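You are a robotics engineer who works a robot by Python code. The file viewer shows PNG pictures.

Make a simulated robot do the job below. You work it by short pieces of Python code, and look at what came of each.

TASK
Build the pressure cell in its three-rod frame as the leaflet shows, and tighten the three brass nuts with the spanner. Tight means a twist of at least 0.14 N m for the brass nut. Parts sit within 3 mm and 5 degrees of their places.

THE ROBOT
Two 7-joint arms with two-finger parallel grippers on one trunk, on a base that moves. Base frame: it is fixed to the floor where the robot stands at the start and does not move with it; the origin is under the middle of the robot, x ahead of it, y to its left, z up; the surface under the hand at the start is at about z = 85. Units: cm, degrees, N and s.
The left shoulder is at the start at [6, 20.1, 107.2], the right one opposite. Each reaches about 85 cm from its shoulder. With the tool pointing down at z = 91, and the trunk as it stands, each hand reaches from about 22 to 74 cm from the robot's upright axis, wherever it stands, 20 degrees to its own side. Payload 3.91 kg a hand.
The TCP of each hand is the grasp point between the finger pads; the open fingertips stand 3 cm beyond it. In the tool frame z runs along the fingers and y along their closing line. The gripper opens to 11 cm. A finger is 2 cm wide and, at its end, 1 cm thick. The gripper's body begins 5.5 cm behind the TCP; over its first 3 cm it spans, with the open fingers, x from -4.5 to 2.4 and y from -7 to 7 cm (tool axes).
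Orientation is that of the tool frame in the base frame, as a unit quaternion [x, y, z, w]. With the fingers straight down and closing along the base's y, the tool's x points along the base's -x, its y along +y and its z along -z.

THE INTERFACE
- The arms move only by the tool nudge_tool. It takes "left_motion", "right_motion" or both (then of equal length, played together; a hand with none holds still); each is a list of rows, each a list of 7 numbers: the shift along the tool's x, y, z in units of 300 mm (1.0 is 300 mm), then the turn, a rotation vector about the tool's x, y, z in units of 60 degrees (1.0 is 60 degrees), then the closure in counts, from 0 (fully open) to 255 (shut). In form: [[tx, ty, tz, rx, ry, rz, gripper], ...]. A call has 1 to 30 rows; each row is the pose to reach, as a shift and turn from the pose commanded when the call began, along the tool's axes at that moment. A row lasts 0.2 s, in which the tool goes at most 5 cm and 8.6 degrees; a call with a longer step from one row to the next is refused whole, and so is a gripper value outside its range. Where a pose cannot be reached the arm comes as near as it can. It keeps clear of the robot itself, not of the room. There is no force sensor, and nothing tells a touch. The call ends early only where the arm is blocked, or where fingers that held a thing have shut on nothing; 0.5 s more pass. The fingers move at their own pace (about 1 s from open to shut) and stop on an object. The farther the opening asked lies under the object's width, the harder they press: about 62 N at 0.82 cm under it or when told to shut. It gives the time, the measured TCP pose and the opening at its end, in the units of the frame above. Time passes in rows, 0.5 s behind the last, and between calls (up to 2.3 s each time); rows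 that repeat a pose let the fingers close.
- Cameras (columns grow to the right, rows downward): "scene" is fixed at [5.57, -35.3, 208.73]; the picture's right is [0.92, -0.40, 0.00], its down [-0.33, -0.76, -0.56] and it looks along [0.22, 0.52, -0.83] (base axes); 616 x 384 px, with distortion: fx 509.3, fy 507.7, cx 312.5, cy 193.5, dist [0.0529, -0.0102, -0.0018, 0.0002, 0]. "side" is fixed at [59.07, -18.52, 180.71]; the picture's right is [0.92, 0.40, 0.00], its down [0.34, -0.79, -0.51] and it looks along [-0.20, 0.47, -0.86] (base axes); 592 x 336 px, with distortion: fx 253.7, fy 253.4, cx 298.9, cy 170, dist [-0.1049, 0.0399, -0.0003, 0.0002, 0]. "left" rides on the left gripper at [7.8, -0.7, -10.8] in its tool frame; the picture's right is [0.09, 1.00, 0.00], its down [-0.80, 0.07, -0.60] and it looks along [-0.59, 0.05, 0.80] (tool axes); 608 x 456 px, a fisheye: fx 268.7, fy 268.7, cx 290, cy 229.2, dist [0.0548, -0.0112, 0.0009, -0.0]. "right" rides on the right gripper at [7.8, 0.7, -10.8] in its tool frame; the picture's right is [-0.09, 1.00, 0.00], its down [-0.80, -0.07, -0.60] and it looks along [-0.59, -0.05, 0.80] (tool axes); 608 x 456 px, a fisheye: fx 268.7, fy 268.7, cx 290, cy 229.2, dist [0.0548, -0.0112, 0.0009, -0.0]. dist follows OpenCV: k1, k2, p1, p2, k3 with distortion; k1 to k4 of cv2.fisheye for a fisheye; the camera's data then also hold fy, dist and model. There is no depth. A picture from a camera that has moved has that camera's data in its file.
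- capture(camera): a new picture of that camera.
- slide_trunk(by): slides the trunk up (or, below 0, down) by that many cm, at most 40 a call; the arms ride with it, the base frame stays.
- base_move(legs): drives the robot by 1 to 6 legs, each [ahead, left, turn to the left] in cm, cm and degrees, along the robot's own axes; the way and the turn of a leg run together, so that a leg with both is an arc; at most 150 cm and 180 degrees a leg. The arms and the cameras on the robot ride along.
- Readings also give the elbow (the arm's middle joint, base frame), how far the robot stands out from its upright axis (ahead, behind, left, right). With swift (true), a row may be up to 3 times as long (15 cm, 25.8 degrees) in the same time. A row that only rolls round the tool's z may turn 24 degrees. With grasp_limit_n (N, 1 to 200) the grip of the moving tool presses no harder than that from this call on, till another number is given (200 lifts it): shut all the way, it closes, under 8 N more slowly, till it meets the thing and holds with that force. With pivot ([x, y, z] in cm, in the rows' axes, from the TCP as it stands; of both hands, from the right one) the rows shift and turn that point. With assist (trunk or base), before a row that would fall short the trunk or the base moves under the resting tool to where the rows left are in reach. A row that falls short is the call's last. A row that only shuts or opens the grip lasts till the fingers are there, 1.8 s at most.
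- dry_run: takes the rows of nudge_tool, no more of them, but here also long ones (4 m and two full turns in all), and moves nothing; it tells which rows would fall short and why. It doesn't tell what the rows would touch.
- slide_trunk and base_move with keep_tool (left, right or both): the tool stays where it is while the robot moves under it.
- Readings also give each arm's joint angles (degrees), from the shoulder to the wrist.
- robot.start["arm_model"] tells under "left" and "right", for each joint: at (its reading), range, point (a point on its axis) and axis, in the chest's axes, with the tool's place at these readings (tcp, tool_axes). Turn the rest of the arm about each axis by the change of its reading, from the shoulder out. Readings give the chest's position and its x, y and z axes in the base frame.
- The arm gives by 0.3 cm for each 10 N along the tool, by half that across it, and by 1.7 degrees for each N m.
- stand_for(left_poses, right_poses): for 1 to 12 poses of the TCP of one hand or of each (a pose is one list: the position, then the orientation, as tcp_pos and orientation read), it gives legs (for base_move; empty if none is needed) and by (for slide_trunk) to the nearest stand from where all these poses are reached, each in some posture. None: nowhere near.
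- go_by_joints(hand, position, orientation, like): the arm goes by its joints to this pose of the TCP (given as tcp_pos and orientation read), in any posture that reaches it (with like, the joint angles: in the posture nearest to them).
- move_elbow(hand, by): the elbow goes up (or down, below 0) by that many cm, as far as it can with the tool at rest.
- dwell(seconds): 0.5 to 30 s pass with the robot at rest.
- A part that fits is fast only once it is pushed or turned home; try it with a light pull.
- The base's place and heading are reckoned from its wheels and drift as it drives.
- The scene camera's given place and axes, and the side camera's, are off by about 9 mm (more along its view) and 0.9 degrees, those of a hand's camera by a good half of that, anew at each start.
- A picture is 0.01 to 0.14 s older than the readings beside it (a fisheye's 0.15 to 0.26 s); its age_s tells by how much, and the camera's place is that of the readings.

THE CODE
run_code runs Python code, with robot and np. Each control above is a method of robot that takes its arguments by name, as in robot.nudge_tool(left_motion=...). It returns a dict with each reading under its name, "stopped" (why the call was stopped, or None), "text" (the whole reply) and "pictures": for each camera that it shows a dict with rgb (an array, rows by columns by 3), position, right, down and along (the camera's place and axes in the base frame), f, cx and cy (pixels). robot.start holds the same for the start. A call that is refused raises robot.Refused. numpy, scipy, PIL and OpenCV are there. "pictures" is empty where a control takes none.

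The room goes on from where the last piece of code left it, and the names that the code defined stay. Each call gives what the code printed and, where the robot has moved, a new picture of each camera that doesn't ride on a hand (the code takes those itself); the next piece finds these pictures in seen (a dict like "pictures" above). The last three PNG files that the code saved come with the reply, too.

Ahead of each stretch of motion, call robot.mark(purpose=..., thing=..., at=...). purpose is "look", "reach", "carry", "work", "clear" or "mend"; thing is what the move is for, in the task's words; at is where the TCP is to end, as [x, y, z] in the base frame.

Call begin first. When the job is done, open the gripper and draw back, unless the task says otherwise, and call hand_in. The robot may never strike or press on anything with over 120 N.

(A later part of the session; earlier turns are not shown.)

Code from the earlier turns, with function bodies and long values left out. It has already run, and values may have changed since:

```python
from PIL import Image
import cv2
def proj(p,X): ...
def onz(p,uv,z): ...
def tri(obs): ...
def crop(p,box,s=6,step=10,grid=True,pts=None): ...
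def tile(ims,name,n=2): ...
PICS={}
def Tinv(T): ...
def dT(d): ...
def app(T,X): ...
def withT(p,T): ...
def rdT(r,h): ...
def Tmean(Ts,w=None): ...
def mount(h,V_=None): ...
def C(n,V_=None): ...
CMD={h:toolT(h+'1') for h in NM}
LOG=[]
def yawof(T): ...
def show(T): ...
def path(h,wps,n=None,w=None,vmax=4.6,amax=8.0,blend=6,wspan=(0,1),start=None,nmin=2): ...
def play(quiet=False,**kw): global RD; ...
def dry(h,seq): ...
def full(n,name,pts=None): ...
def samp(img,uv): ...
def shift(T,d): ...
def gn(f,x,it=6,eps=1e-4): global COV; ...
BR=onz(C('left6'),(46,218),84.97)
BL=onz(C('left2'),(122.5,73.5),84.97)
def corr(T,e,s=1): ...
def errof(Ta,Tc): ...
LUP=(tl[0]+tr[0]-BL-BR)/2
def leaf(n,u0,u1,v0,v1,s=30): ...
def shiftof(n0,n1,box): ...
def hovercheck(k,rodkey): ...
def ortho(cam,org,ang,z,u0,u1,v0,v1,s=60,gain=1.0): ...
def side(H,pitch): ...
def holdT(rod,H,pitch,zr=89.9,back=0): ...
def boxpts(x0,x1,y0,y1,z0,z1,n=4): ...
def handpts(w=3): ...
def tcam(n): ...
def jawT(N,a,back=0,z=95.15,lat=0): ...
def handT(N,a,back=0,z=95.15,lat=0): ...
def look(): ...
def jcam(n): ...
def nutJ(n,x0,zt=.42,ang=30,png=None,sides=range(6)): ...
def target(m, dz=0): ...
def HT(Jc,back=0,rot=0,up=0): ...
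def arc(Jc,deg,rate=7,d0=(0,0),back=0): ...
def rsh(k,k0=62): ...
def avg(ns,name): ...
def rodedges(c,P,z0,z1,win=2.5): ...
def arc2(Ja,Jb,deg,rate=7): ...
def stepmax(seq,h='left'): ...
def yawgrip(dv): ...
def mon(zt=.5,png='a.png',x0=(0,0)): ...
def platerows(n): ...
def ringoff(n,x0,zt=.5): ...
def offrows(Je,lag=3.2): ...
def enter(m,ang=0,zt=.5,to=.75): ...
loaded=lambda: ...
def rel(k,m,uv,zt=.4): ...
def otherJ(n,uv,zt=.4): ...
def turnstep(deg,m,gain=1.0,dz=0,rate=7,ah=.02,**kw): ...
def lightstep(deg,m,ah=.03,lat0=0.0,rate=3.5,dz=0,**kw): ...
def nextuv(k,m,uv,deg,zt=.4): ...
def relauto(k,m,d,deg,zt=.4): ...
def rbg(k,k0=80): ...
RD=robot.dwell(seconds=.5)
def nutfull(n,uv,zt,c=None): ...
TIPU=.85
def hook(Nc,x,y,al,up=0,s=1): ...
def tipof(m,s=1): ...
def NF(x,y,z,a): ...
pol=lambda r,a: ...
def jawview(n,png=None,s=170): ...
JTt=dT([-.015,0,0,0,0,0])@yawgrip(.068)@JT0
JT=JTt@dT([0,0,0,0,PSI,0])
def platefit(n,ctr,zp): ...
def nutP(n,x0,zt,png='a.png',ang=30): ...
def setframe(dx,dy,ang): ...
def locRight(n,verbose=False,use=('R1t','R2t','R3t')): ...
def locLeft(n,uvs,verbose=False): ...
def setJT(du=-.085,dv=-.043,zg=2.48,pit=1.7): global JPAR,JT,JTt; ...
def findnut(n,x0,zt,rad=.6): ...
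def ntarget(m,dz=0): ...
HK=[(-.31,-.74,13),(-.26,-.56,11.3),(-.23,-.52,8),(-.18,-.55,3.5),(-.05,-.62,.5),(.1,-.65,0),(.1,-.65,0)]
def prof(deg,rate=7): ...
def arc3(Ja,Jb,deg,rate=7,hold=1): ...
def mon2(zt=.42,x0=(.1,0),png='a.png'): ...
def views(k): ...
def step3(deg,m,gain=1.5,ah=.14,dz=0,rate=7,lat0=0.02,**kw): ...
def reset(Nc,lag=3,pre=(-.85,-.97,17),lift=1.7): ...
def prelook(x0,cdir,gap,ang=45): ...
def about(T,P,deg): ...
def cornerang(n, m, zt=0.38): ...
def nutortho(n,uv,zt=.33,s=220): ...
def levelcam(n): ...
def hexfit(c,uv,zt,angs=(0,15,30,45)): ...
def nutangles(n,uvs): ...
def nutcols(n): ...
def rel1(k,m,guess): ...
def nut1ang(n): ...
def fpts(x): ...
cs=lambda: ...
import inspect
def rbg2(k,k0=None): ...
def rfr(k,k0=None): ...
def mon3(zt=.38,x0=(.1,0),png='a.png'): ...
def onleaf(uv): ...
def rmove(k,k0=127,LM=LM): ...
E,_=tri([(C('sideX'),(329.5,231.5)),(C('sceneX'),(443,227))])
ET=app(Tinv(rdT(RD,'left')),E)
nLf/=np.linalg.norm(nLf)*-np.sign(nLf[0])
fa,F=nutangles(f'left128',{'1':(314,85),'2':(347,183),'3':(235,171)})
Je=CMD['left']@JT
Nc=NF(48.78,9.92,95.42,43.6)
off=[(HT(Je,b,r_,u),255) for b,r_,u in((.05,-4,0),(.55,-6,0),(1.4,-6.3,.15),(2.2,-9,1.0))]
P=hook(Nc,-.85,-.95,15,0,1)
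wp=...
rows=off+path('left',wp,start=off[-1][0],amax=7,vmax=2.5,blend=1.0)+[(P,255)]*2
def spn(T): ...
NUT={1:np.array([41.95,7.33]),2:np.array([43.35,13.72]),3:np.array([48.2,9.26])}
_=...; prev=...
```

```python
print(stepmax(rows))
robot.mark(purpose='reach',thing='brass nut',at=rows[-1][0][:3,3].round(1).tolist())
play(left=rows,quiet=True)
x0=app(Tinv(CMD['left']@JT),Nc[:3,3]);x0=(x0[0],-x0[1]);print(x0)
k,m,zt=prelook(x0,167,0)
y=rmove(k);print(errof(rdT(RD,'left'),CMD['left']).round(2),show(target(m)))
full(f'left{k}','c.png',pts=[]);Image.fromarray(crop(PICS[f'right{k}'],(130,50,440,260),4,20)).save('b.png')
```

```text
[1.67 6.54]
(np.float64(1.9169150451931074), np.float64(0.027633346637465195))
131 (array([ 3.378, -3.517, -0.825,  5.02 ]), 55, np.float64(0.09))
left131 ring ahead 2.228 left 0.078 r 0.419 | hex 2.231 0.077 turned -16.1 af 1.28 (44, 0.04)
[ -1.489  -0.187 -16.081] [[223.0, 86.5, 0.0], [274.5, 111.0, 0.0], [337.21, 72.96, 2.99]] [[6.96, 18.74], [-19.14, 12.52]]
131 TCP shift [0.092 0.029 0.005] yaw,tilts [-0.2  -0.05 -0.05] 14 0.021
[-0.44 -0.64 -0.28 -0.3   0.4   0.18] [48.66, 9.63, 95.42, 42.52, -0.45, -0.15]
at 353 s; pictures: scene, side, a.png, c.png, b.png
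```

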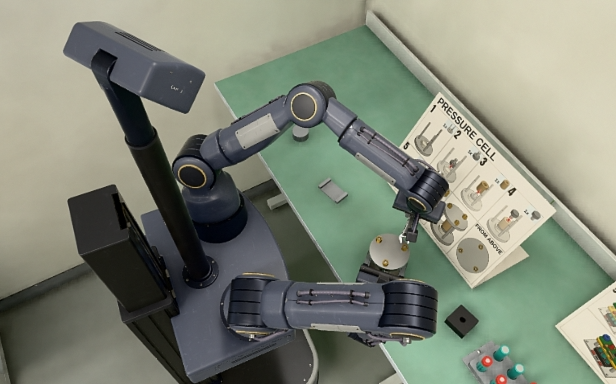

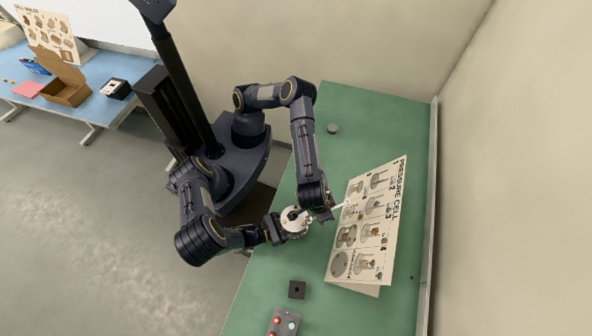

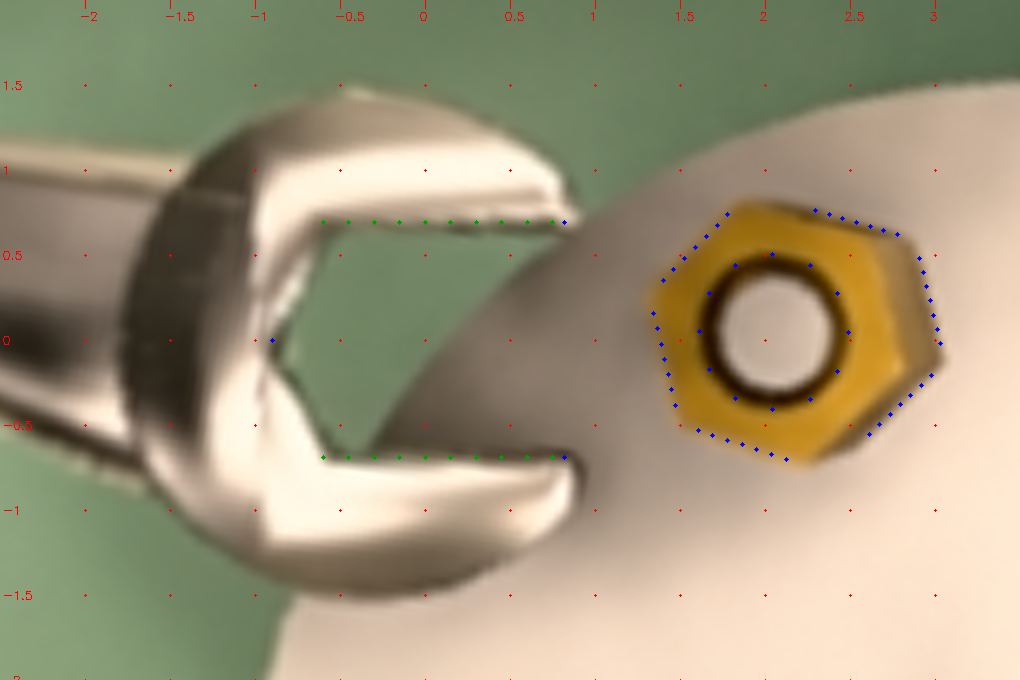

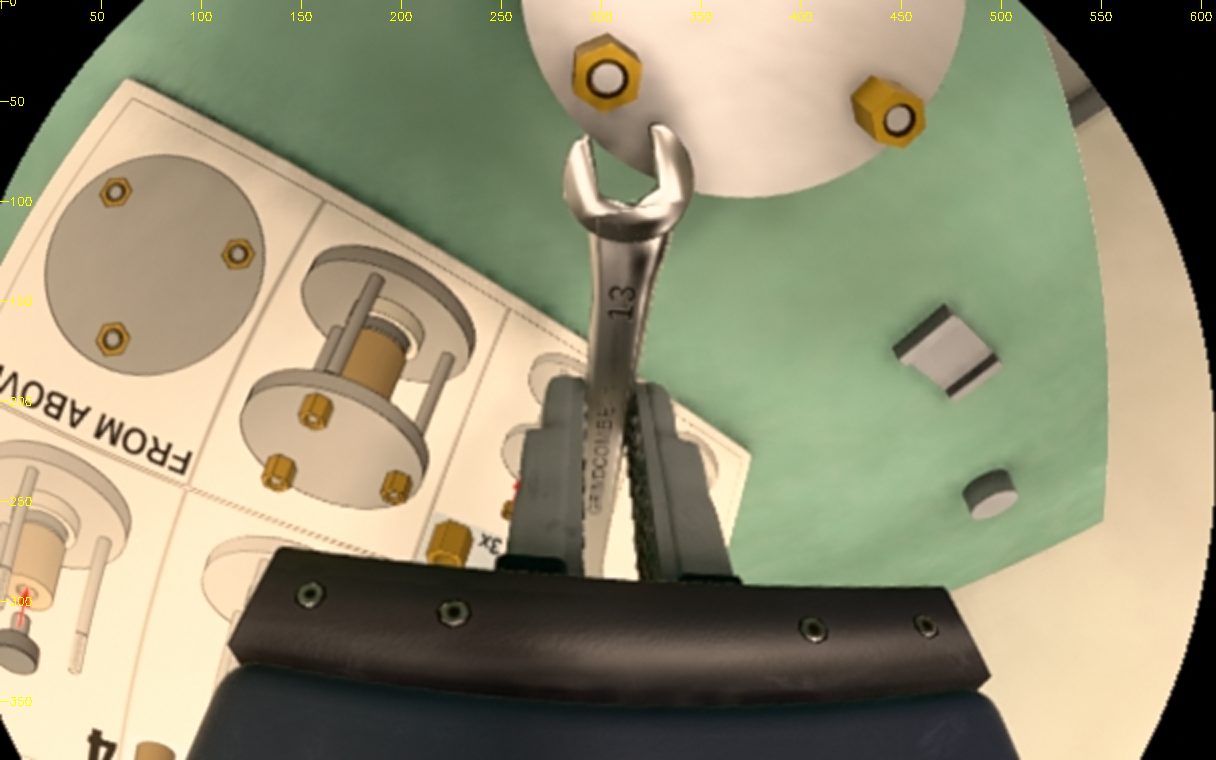

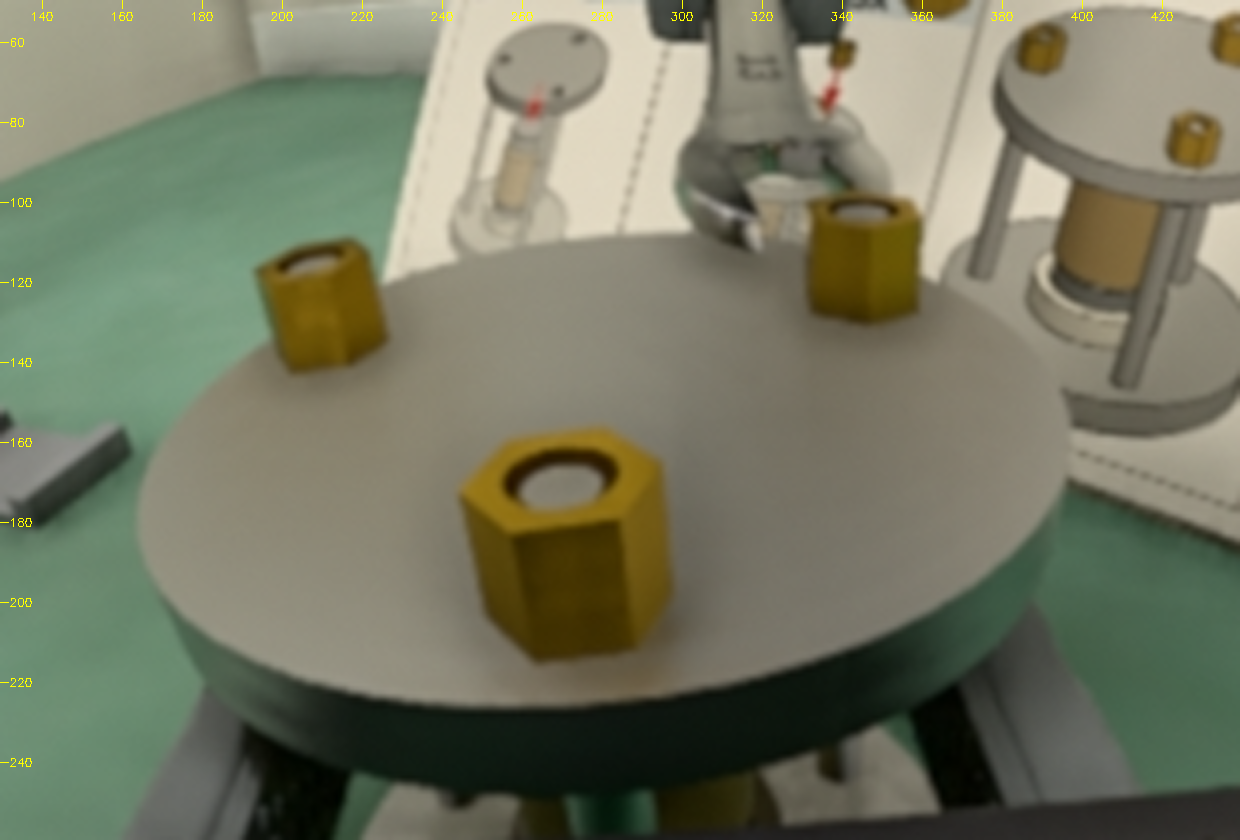

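```python
print(tipof(m,1),TIPU)
Nc=ntarget(m,0);Nc=Nc@dT([-.04,0,0,0,0,-.5]);print(show(Nc))
rows=[(hook(Nc,*p,0,1),255) for p in [(-.85,-.95,15.3),(-.47,-.86,14.3)]+HK[:-1]]
rows+=[(HT(Nc,.4,0),255),(HT(Nc,.2,1.5),255),(HT(Nc,.17,4.5),255),(HT(Nc,.17,7),255),(HT(Nc,.17,7),255)]
print(stepmax(rows))
robot.mark(purpose='work',thing='brass nut',at=rows[-1][0][:3,3].round(1).tolist())
play(left=rows,quiet=True)
k,m=mon3(x0=(.2,0));y=rmove(k,131);full(f'left{k}','c.png',pts=[])
```

```text
[-1.117 -1.1   16.081] 0.85
[48.69, 9.66, 95.42, 43.02, -0.45, -0.15]
[0.52 4.5 ]
left132 ring ahead 0.083 left 0.005 r 0.414 | hex 0.011 0.010 turned 2.4 af 1.40 (43, 0.17)
132 a 36.0 rd-cmd [-0.53 -0.51  0.01  0.7   0.71 -0.15] pivot [48.76  9.7 ] w 1.28 7.32 R [-0.06 -0.18  0.18 -0.72 -0.1   0.27] 
 bg [[-0.74, -0.22], [-1.54, 0.79], [-0.92, -0.09]] frame [[-0.39, -0.12], [-0.52, 0.59], [-0.26, 0.41]]
132 TCP shift [-0.003  0.006  0.003] yaw,tilts [-0.1  -0.01 -0.01] 16 0.024
at 355 s; pictures: scene, side, a.png, b.png, c.png
```

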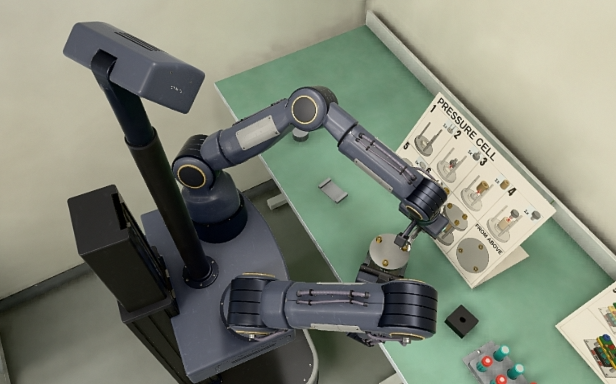

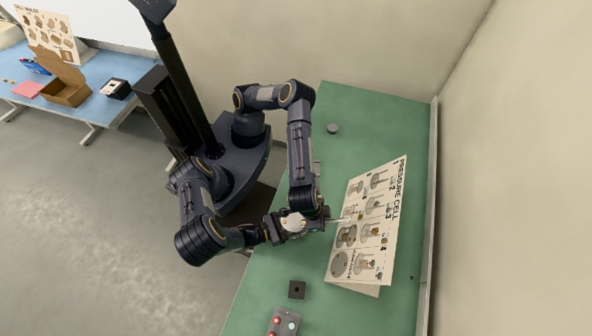

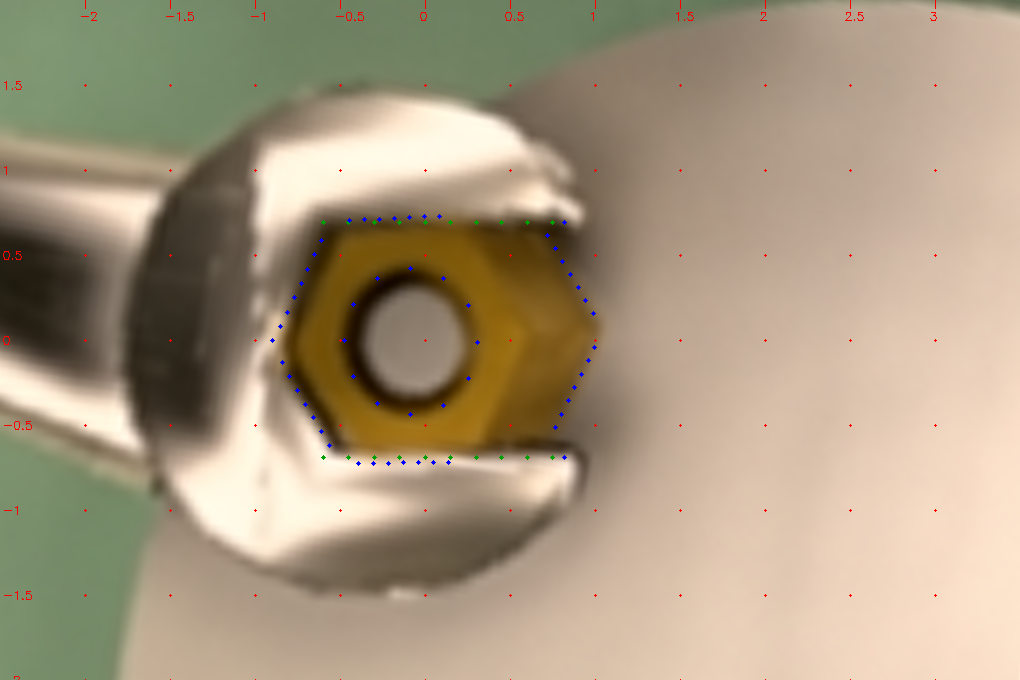

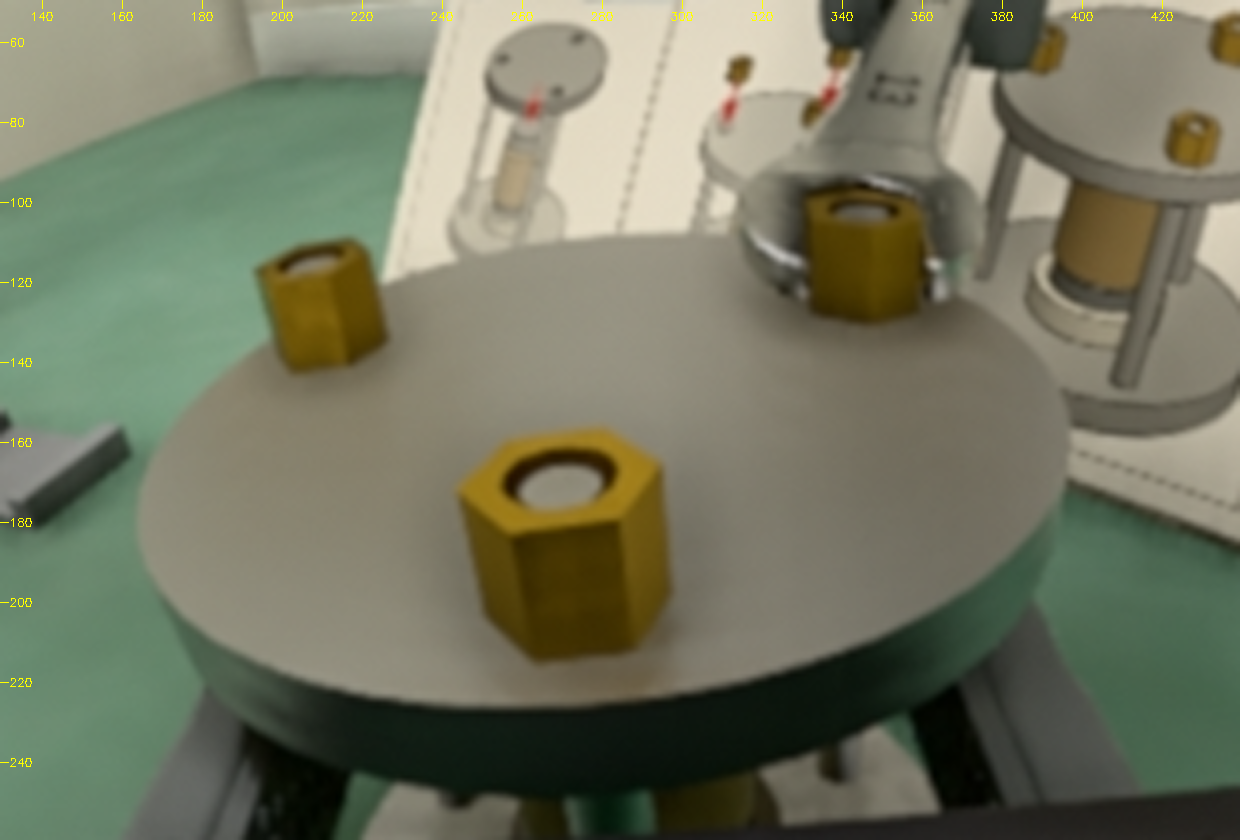

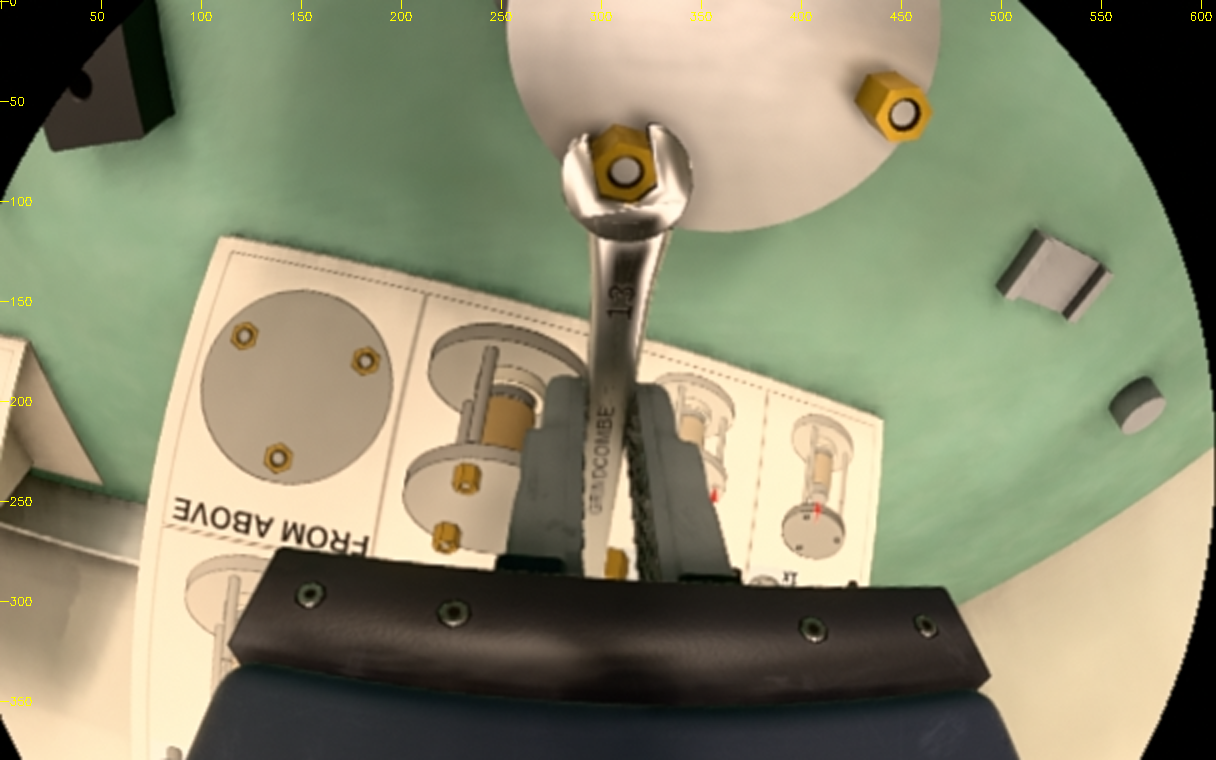

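```python
print(errof(rdT(LOG[-2][1],'right'),CMD['right']).round(2))
k,m=mon3(x0=(.1,0),png=None);y=rmove(k,131)
def n3ang(k,uv2):
    fa,F=nutangles(f'left{k}',{'2':uv2,'3':tuple(proj(jcam(f'left{k}'),np.array([m[0],m[1],.38]))[0])})
def dir2(k,m,uv2,zt=.38):
    r2=nutfull(f'left{k}',np.array(uv2,float),zt);d=r2['p']-m[:2];a=np.degrees(np.arctan2(d[1],d[0]));return a
print(dir2(131,(2.228,.078),(450,59)),-16.1,dir2(k,m,(452,57)),cornerang(f'left{k}',m),m[2])
tile([crop(PICS[f'right{kk}'],(305,80,385,145),8,20) for kk in(131,k)],'b.png')
```

```text
[-0.07 -0.2   0.18 -0.21 -0.12  0.3 ]
left133 ring ahead 0.083 left 0.005 r 0.414 | hex 0.010 0.010 turned 2.4 af 1.40 (43, 0.18)
133 a 36.0 rd-cmd [-0.53 -0.51  0.01  0.7   0.71 -0.15] pivot [48.76  9.7 ] w 1.28 7.32 R [-0.06 -0.18  0.18 -0.72 -0.1   0.27] 
 bg [[-0.75, -0.21], [-1.54, 0.78], [-0.92, -0.09]] frame [[-0.36, -0.12], [-0.51, 0.58], [-0.25, 0.4]]
133 TCP shift [-0.001  0.007  0.003] yaw,tilts [-0.1  -0.02 -0.01] 16 0.022
-102.13004746623454 -16.1 -82.04848774008411 5.0 2.424059962134038
at 355 s; pictures: b.png
```

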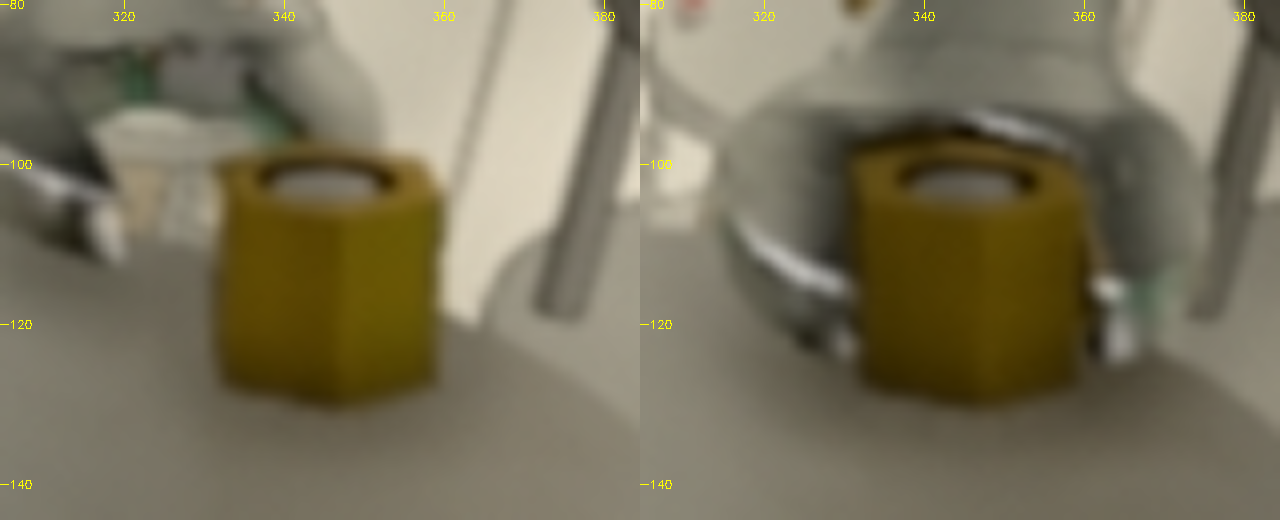

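```python
Ja=CMD['left']@JT;Jb=Ja@dT([-.07,0,0,0,0,0])
rows=arc3(Ja,Jb,4,rate=3,hold=2)
robot.mark(purpose='work',thing='brass nut',at=rows[-1][0][:3,3].round(1).tolist())
play(left=rows,quiet=True)
k,m=mon3(x0=(.1,0));y=rmove(k,131)
print(dir2(k,m,(454,49)),cornerang(f'left{k}',m),m[2],RD['time_s'],len(rows))
tile([crop(PICS[f'right{kk}'],(305,80,385,145),8,20) for kk in(131,k)],'b.png')
```

```text
left134 ring ahead 0.127 left 0.133 r 0.415 | hex 0.051 0.130 turned 4.9 af 1.40 (41, 0.18)
134 a 32.0 rd-cmd [-0.54 -0.59  0.08  1.34  0.69  0.11] pivot [48.85  9.62] w 1.29 7.32 R [ 0.1  -0.24  0.15 -1.52 -0.08  0.31] 
 bg [[-5.39, -2.32], [-6.6, 3.61], [-5.9, -1.04]] frame [[0.01, -1.2], [0.17, -0.01], [-2.32, -0.19]]
134 TCP shift [ 0.115 -0.004  0.007] yaw,tilts [-1.38 -0.03 -0.05] 12 0.09
-80.5981767289487 4.5 4.872297497846418 356.1 4
at 356 s; pictures: scene, side, a.png, b.png
```

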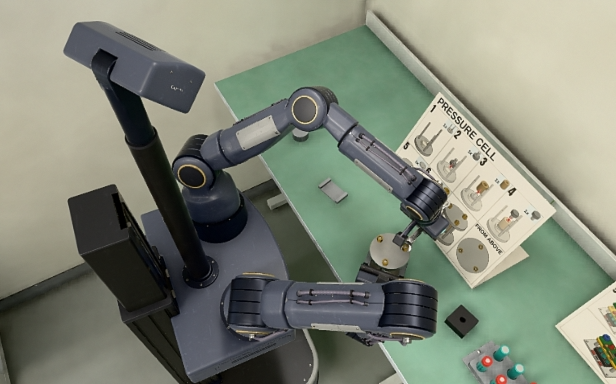

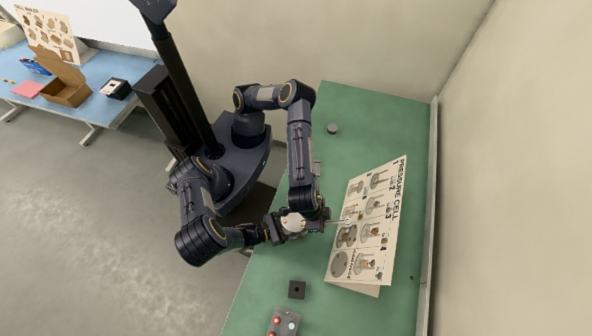

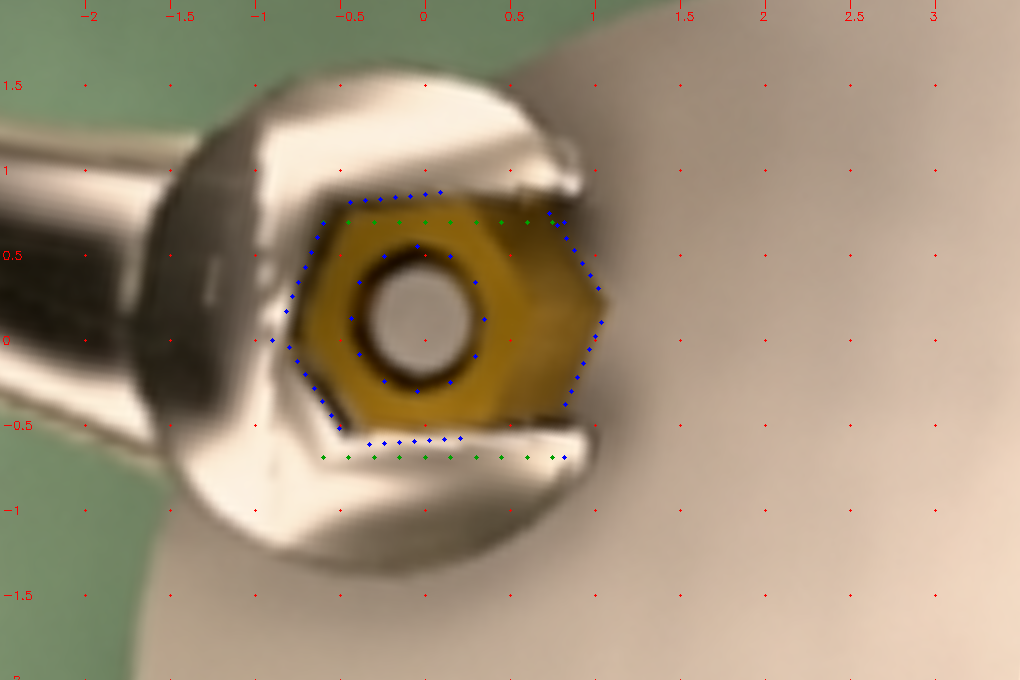

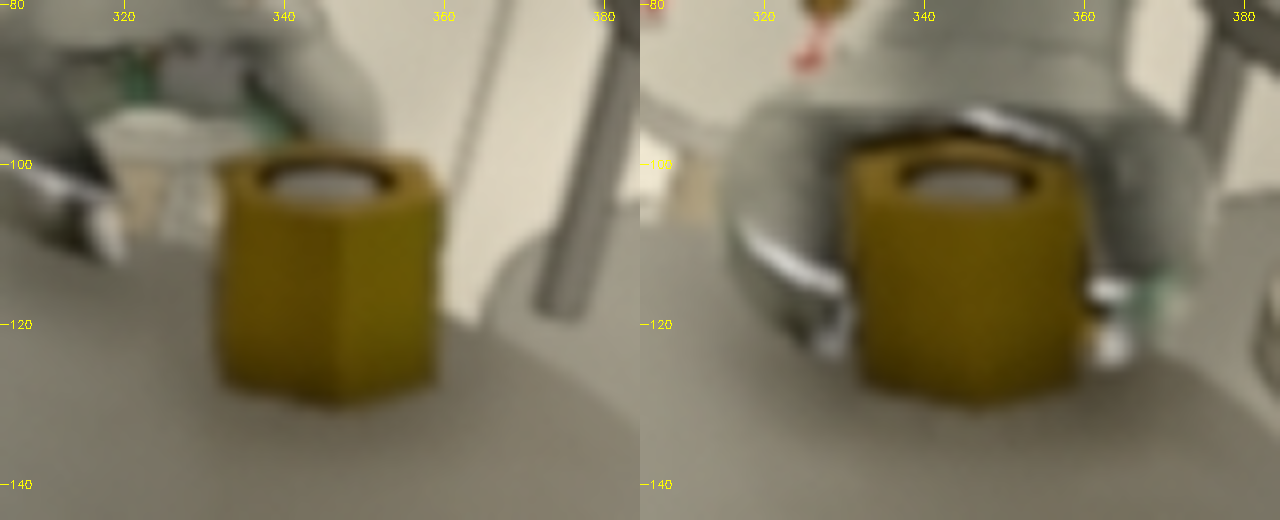

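```python
ks=[119,120,121,122,123,124,127,128,129,130,131,133,134]
print(PICS['left127'].keys())
Wd=np.linalg.norm(BR-BL);Hh=np.linalg.norm(LUP);eu=(BR-BL)/Wd;ev=LUP/Hh
def pose0(kk): return corr(PICS[f'left{kk}']['Tcmd'],[-.58,-.68,-.18,-.3,.55,.15])
def camk(kk,y=np.zeros(6)): return withT(PICS[f'left{kk}'],corr(pose0(kk),y)@mount('left'))
def patch(kk,y,P,a,b,h,n=41):
    g=np.linspace(-h,h,n);X=P+g[None,:,None]*a+g[:,None,None]*b;uv=proj(camk(kk,y),X.reshape(-1,3)).reshape(n,n,2)
    return samp(PICS[f'left{kk}']['rgb'],uv).astype(np.float32).mean(2),uv
ims=[]
for kk in(119,127,130,131):
    g=np.meshgrid(np.linspace(0,Wd,560),np.linspace(14,-1,200));X=BL+g[0][...,None]*eu+g[1][...,None]*ev
    ims.append(np.clip(samp(PICS[f'left{kk}']['rgb'],proj(camk(kk),X.reshape(-1,3)).reshape(200,560,2)),0,255).astype(np.uint8))
tile(ims,'a.png')
```

```text
dict_keys(['position', 'right', 'down', 'along', 'f', 'cx', 'cy', 'fy', 'dist', 'model', 'age_s', 'rgb', 'cam', 'Trd', 'Tcmd', 'w', 'q'])
at 356 s; pictures: a.png
```

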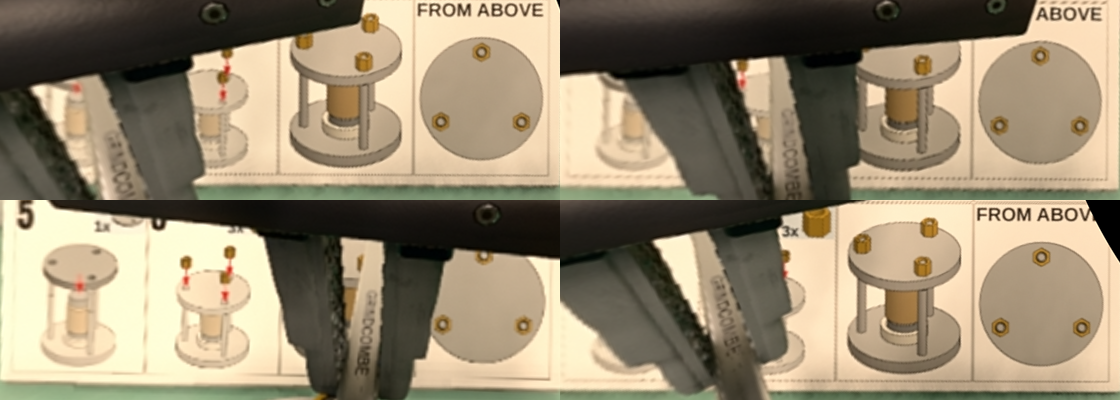

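```python
ex,ey=np.eye(3)[:2]
def lp(px,py): return BL+px/559*Wd*eu+(14-15*py/199)*ev
c127=camk(127)
LMs=[(lp(1040-560,55),eu,ev,1.3),(lp(999-560,125),eu,ev,1.3),(lp(1080-560,126),eu,ev,1.3),(lp(923-560,64),eu,ev,1.3),(lp(1108-560,181),eu,ev,1.5),(lp(410,181),eu,ev,1.6),
 (np.ravel(onz(c127,np.array([[522,239.]]),86.8)),ex,ey,4),(np.ravel(onz(c127,np.array([[479,189.]]),85.6)),ex,ey,4.5),(np.ravel(onz(c127,np.array([[46,89.]]),87.35)),ex,ey,2.2)]
print([L[0].round(1) for L in LMs])
ks=[119,120,121,122,123,124,127,128,129,130,131,133,134]
OBS=[];ims=[]
for j,(P,a,b,h) in enumerate(LMs):
    ref,_=patch(127,np.zeros(6),P,a,b,h);row=[]
    for i,kk in enumerate(ks):
        big,uv=patch(kk,np.zeros(6),P,a,b,2*h,81)
        r=cv2.matchTemplate(big,ref,cv2.TM_CCOEFF_NORMED);_,mx,_,loc=cv2.minMaxLoc(r);ok=False
        try:
            cc,W=cv2.findTransformECC(ref,big,np.array([[1,0,loc[0]],[0,1,loc[1]]],np.float32),cv2.MOTION_TRANSLATION,(3,50,1e-5),None,3)
            if cc>.93:
                d=(W[:,2]-20)*h/20;OBS.append((i,j,proj(camk(kk),(P+d[0]*a+d[1]*b)[None])[0]));ok=True
        except Exception: pass
        row.append(np.repeat((big*(1 if ok else .4))[...,None],3,2))
    ims.append(np.hstack(row))
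Image.fromarray(np.vstack(ims).astype(np.uint8)).save('a.png')
P0=np.array([L[0] for L in LMs]);nk=len(ks)
def res(x):
    Y=x[:6*nk].reshape(nk,6);P=P0+x[6*nk:-6].reshape(-1,3);mm=dT(x[-6:]);r=[]
    U=[proj(withT(PICS[f'left{kk}'],corr(pose0(kk),Y[i])@mm@mount('left')),P) for i,kk in enumerate(ks)]
    r=np.concatenate([(U[i][j]-uv)/.12 for i,j,uv in OBS])
    return np.r_[r,(Y/[.08,.08,.1,.6,.3,.3]).ravel(),x[6*nk:-6]/1.,x[-6:]/[.2,.2,.2,.4,.4,.4]]
x=np.zeros(6*nk+3*len(LMs)+6);x=gn(res,x,4)
r=res(x);W=np.ones(len(r));W[:2*len(OBS)]=1/np.sqrt(1+(r[:2*len(OBS)]/1.5)**2);x=gn(lambda v:res(v)*W,x,3)
print(len(OBS),np.median(np.abs(res(x)[:2*len(OBS)]))*.12)
for i,kk in enumerate(ks):
    p=PICS[f'left{kk}'];print(kk,'a %.1f'%yawof(p['Tcmd']@JT),x[6*i:6*i+6].round(2),'reading',errof(p['Trd'],pose0(kk)).round(2),sum(o[0]==i for o in OBS),p['age_s'])
```

```text
[array([66.5,  2. , 93.5]), array([63.6,  4.8, 88.9]), array([64.2, -1.3, 88.9]), array([65.3, 10.7, 92.9]), array([62.4, -3.6, 85.3]), array([61.3,  6.7, 85.3]), array([41.9, 59.3, 86.8]), array([42.4, 37.1, 85.6]), array([ 54.1, -10.5,  87.4])]
97 0.03474821459383293
119 a 58.9 [-0.08  0.01 -0.01 -0.34 -0.33  0.24] reading [ 0.04 -0.03 -0.07  0.23 -0.19  0.14] 8 0.194
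120 a 59.1 [-0.04  0.08 -0.01 -0.47 -0.18  0.23] reading [ 0.    0.01 -0.05  0.01 -0.12  0.1 ] 8 0.212
121 a 47.4 [-0.02  0.15 -0.14  0.27 -0.1   0.24] reading [-0.01 -0.01 -0.04 -0.03 -0.02  0.31] 8 0.214
122 a 29.9 [ 0.04  0.16 -0.02  1.01  0.12  0.11] reading [ 0.23  0.13 -0.04  0.69  0.07 -0.08] 7 0.2
123 a 23.9 [ 0.04  0.06 -0.05  0.86  0.15  0.03] reading [ 0.19  0.05  0.01  0.84  0.32 -0.12] 6 0.202
124 a 46.4 [ 0.07 -0.18  0.02 -1.56  0.04 -0.34] reading [ 0.03 -0.07  0.14 -0.72  0.18 -0.47] 9 0.188
127 a 43.9 [ 0.01 -0.08  0.   -0.37  0.31  0.02] reading [-0.02 -0.21  0.01  0.14  0.41 -0.06] 9 0.196
128 a 67.9 [ 0.05 -0.13 -0.03 -1.87 -0.09 -0.34] reading [ 0.04 -0.02 -0.01 -0.36  0.09 -0.08] 8 0.198
129 a 28.9 [-0.03 -0.07 -0.04  0.02 -0.11  0.04] reading [-0.01 -0.01 -0.07  0.03  0.21 -0.16] 7 0.184
130 a 16.9 [-0.05 -0.    0.06  0.02 -0.11 -0.22] reading [-0.06 -0.03  0.01  0.04  0.19 -0.23] 4 0.186
131 a 58.6 [ 0.09 -0.02  0.04 -0.58  0.23  0.1 ] reading [ 0.14  0.04 -0.1   0.   -0.15  0.03] 8 0.207
133 a 36.0 [-0.05  0.05  0.06  1.68 -0.09 -0.12] reading [ 0.05  0.17  0.19  1.    0.16 -0.3 ] 8 0.194
134 a 32.0 [-0.02 -0.02  0.1   1.54 -0.    0.03] reading [ 0.04  0.09  0.26  1.64  0.14 -0.05] 7 0.212
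at 356 s; pictures: a.png
```

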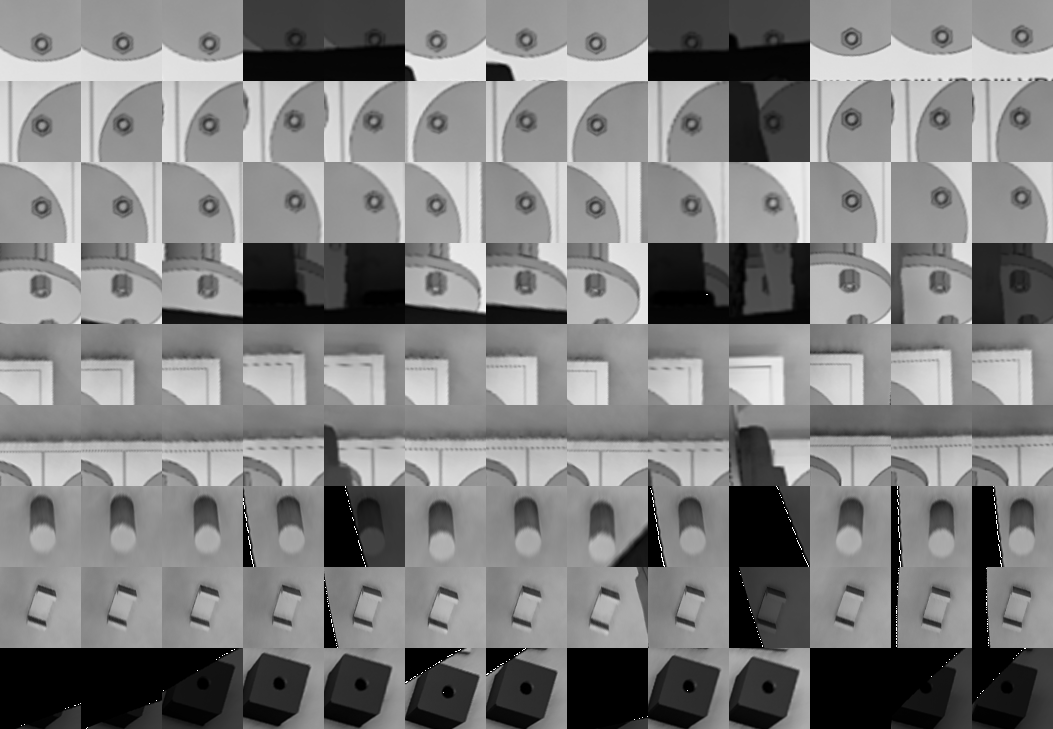

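```python
tile([crop(PICS[f'left{kk}'],(255,50,375,295),2.5,20) for kk in(131,123,127,128,129,130,133,134)],'a.png',4)
for kk in(123,127,128,129,130,133,134):
    o=[]
    for b in((252,205,285,275),(330,205,370,280),(290,200,312,260),(300,138,322,164)):
        try:o.append(shiftof('left131',f'left{kk}',b))
        except Exception:o.append(None)
    print(kk,[(np.round(x[0].astype(float),2).tolist(),x[1]) if x else None for x in o],np.round(PICS[f'left{kk}']['q'],1))
```

```text
123 [([0.53, 0.13], 0.888), ([0.85, 2.25], 0.826), ([-0.3, 0.62], 0.873), ([-0.3, -2.61], 0.627)] [-35.4  62.7  29.9  70.8 -58.6  76.5  87.5]
127 [([-0.07, 1.01], 0.862), ([-0.27, -0.74], 0.888), ([-0.1, 0.1], 0.847), ([-0.37, -0.68], 0.764)] [-36.4  62.4  27.4  70.  -54.8  81.2 104. ]
128 [([0.77, -0.15], 0.817), ([0.08, -0.11], 0.917), ([-0.39, -0.87], 0.671), ([-0.22, 0.3], 0.861)] [-37.6  61.5  23.5  69.8 -47.3  85.2 123.7]
129 [([1.84, -5.8], 0.879), ([0.1, -0.53], 0.868), ([0.0, 0.31], 0.919), ([0.67, -10.05], 0.677)] [-35.7  62.4  28.7  70.7 -57.3  77.2  90.9]
130 [([0.1, 1.07], 0.888), ([0.01, -1.75], 0.902), ([-1.2, -0.52], 0.707), ([-2.33, 12.3], 0.484)] [-34.4  62.7  31.6  71.4 -60.1  74.7  80.8]
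133 [([0.2, 2.45], 0.663), ([0.78, 1.49], 0.871), ([-0.18, 0.15], 0.941), ([-1.12, 1.69], 0.691)] [-32.2  65.6  27.5  60.5 -57.5  80.9  88.4]
134 [([0.44, 1.54], 0.67), ([-0.51, -1.39], 0.883), ([0.31, 0.37], 0.876), ([-0.64, -8.26], 0.682)] [-32.2  65.7  27.8  60.3 -58.1  80.1  85.3]
at 356 s; pictures: a.png
```

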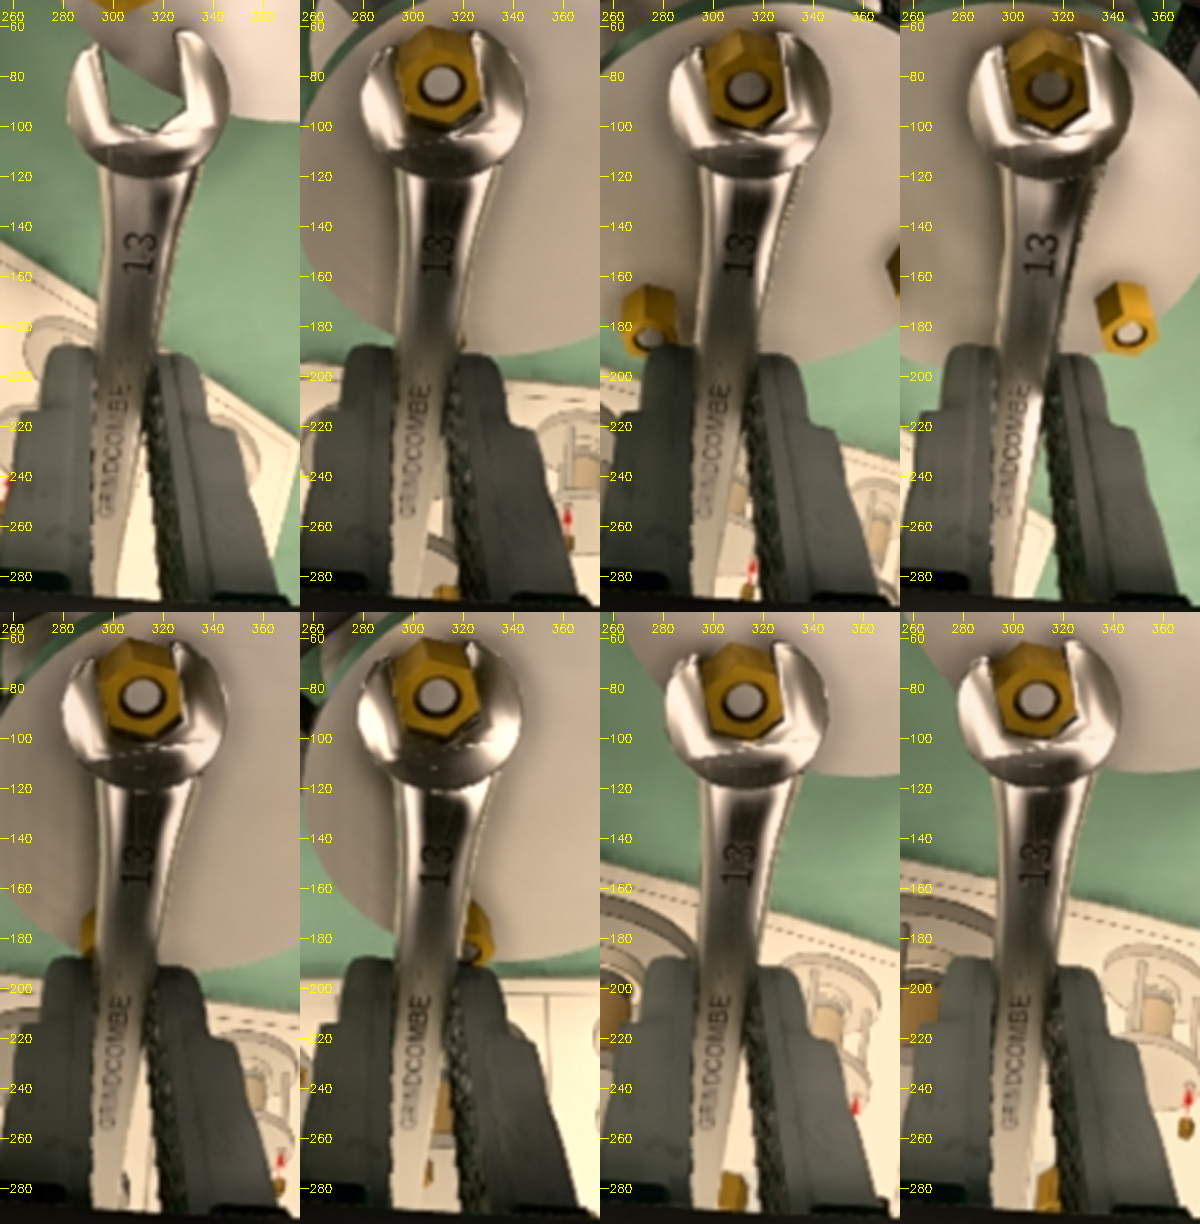

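```python
for kk,uv in((115,{'2':(305,50),'3':(163,8)}),(116,{'2':(311,66)}),(117,{'2':(299,81),'3':(158,68)}),(118,{'2':(312,81),'3':(170,42)})):
    c=levelcam(f'left{kk}');o={}
    for n_,u_ in uv.items():
        try:o[n_]=hexfit(c,u_,95.56)
        except Exception as e: print(e)
    if len(o)==2:
        d=o['3'][0]-o['2'][0];fa=np.degrees(np.arctan2(d[1],d[0]))+60;print(kk,'frame %.1f dist %.2f'%(fa,np.linalg.norm(d)),{n_:(round((o[n_][1]-fa)%60,1),o[n_][2:]) for n_ in o})
    else: print(kk,o)
fa,F=nutangles('left131',{'2':(450,59),'3':(303,39)})
tile([crop(PICS[f'left{kk}'],(120,0,370,130),2.5,50) for kk in(115,116,117,118)],'a.png')
```

```text
115 frame 30.6 dist 5.84 {'2': (np.float64(54.2), (34, np.float64(0.13))), '3': (np.float64(52.2), (9, np.float64(0.16)))}
116 {'2': (array([41.47926669, 13.6682309 ]), np.float64(23.95590536259756), 34, np.float64(0.17))}
117 frame 18.7 dist 6.58 {'2': (np.float64(27.1), (36, np.float64(0.21))), '3': (np.float64(56.8), (44, np.float64(0.08)))}
118 frame 31.9 dist 6.60 {'2': (np.float64(29.6), (39, np.float64(0.34))), '3': (np.float64(57.1), (42, np.float64(0.14)))}
left131 frame 16.1 {'2': (np.float64(29.7), 44, np.float64(0.13)), '3': (np.float64(56.2), 44, np.float64(0.07))}
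at 356 s; pictures: a.png
```

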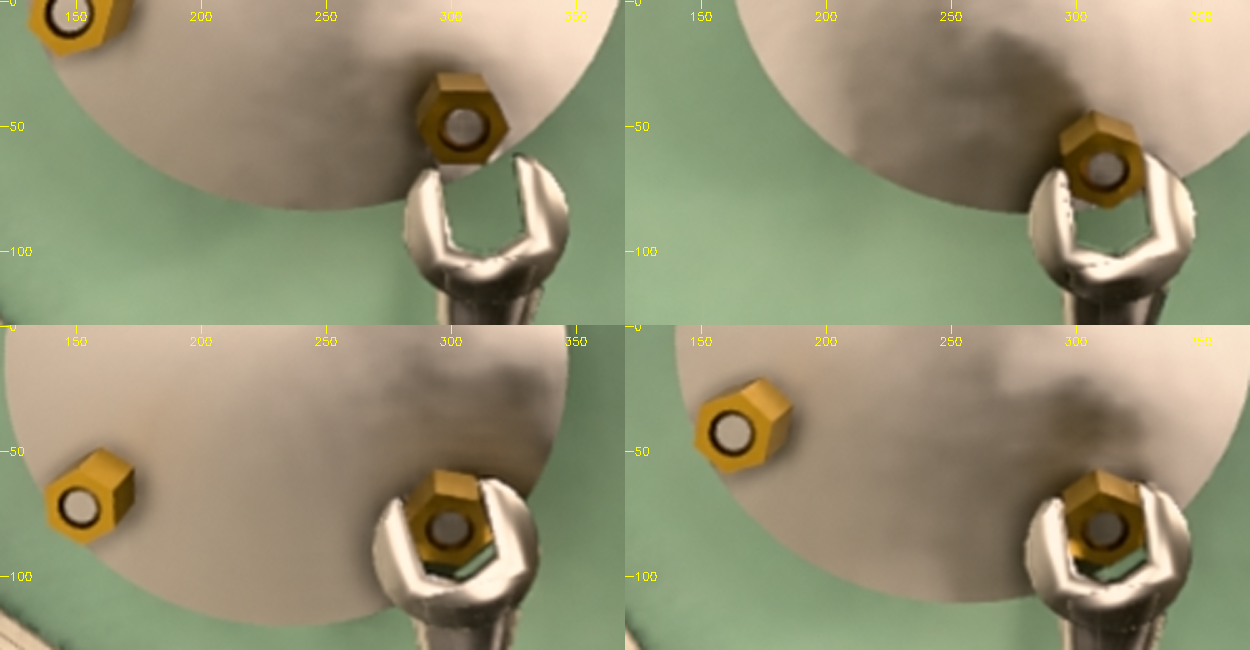

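```python
Je=CMD['left']@JT
Nc=NF(42.52,8.0,95.38,23.3)
off=[(HT(Je,b,r_,u),255) for b,r_,u in((0,-5.5,0),(.12,-9.5,0),(.65,-10.3,0),(1.4,-10.3,.2),(1.65,-10.3,1.1))]
P=hook(Nc,-.85,-.95,15,0,1)
wp=[HT(Je,1.0,-10,1.9),hook(Nc,-1.9,-.95,15,1.8,1),hook(Nc,-1.45,-.95,15,.35,1),hook(Nc,-1.1,-.95,15,.05,1)]
rows=off+path('left',wp,start=off[-1][0],amax=7,vmax=2.2,blend=1.0)+[(P,255)]*2
prev=CMD['left'];ok=True
for i_,(T,_) in enumerate(rows):
    o=[]
    for t in(.5,1):
        X=spn(Tmean([prev,T],[1-t+1e-9,t]));o.append([round(float(np.min(np.maximum(np.linalg.norm(X[:,:2]-NUT[i],axis=1)-.75,X[:,2]-95.58))),2) for i in NUT])
    print(show(T@JT)[:4],o,'zmin %.2f'%X[:,2].min());prev=T
    if i_>4 and np.min(o)<.3: ok=False
print(stepmax(rows),ok)
if ok:
    robot.mark(purpose='reach',thing='brass nut',at=rows[-1][0][:3,3].round(1).tolist())
    play(left=rows,quiet=True)
    x0=app(Tinv(CMD['left']@JT),Nc[:3,3]);x0=(x0[0],-x0[1]);print(x0)
    k,m,zt=prelook(x0,46.5,0)
    y=rmove(k,131);print(errof(rdT(RD,'left'),CMD['left']).round(2),errof(rdT(RD,'right'),CMD['right']).round(2),show(target(m)),tipof(m,1))
    full(f'left{k}','c.png',pts=[]);Image.fromarray(crop(PICS[f'right{k}'],(130,50,440,260),4,20)).save('b.png')
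```

```text
[48.88, 9.8, 95.42, 37.52] [[4.9, 4.64, -0.22], [4.88, 4.63, -0.22]] zmin 94.68
[48.97, 9.88, 95.42, 41.52] [[4.92, 4.62, -0.21], [4.97, 4.62, -0.2]] zmin 94.68
[49.36, 10.23, 95.41, 42.32] [[5.21, 4.66, -0.22], [5.45, 4.71, -0.19]] zmin 94.67
[49.92, 10.74, 95.61, 42.32] [[5.8, 4.81, -0.16], [6.16, 4.93, 0.07]] zmin 94.87
[50.11, 10.91, 96.51, 42.32] [[6.28, 4.98, 0.17], [6.4, 5.03, 0.27]] zmin 95.77
[49.89, 10.71, 96.87, 42.18] [[6.26, 4.97, 0.37], [6.12, 4.92, 0.55]] zmin 96.13
[48.76, 10.31, 97.28, 41.32] [[5.52, 4.53, 0.76], [4.93, 4.19, 0.96]] zmin 96.54
[46.84, 9.96, 97.22, 39.78] [[3.99, 3.59, 0.93], [3.08, 3.11, 1.11]] zmin 96.48
[45.08, 9.63, 96.95, 38.43] [[2.27, 2.73, 1.2], [1.52, 2.56, 1.26]] zmin 96.21
[44.54, 9.44, 95.75, 38.3] [[1.28, 2.59, 0.92], [1.04, 2.65, 0.52]] zmin 95.01
[44.24, 9.31, 95.41, 38.3] [[0.91, 2.71, 0.55], [0.78, 2.75, 0.39]] zmin 94.67
[44.01, 9.21, 95.37, 38.3] [[0.68, 2.78, 0.36], [0.56, 2.81, 0.34]] zmin 94.63
[44.01, 9.21, 95.37, 38.3] [[0.56, 2.81, 0.34], [0.56, 2.81, 0.34]] zmin 94.63
[1.92 5.5 ] True
(np.float64(1.9169150451931003), np.float64(0.027633346637475853))
135 (array([-1.935, -0.355, -0.722,  5.02 ]), 105, np.float64(0.15))
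left135 ring ahead 1.909 left 0.028 r 0.423 | hex 1.908 0.026 turned -18.0 af 1.30 (44, 0.07)
[ -1.205  -0.284 -17.98 ] [[223.0, 86.5, 0.0], [274.5, 111.0, 0.0], [330.83, 86.89, 2.55]] [[15.61, 26.87], [-16.84, 10.98]]
135 TCP shift [ 0.053  0.009 -0.01 ] yaw,tilts [0.22 0.09 0.01] 16 0.052
[-0.58 -0.66 -0.32 -0.08  0.26  0.25] [-0.05 -0.12  0.02  0.16  0.01  0.38] [42.53, 8.0, 95.38, 20.32, -0.45, -0.15] [-0.792 -0.991 17.98 ]
at 359 s; pictures: scene, side, a.png, c.png, b.png
```

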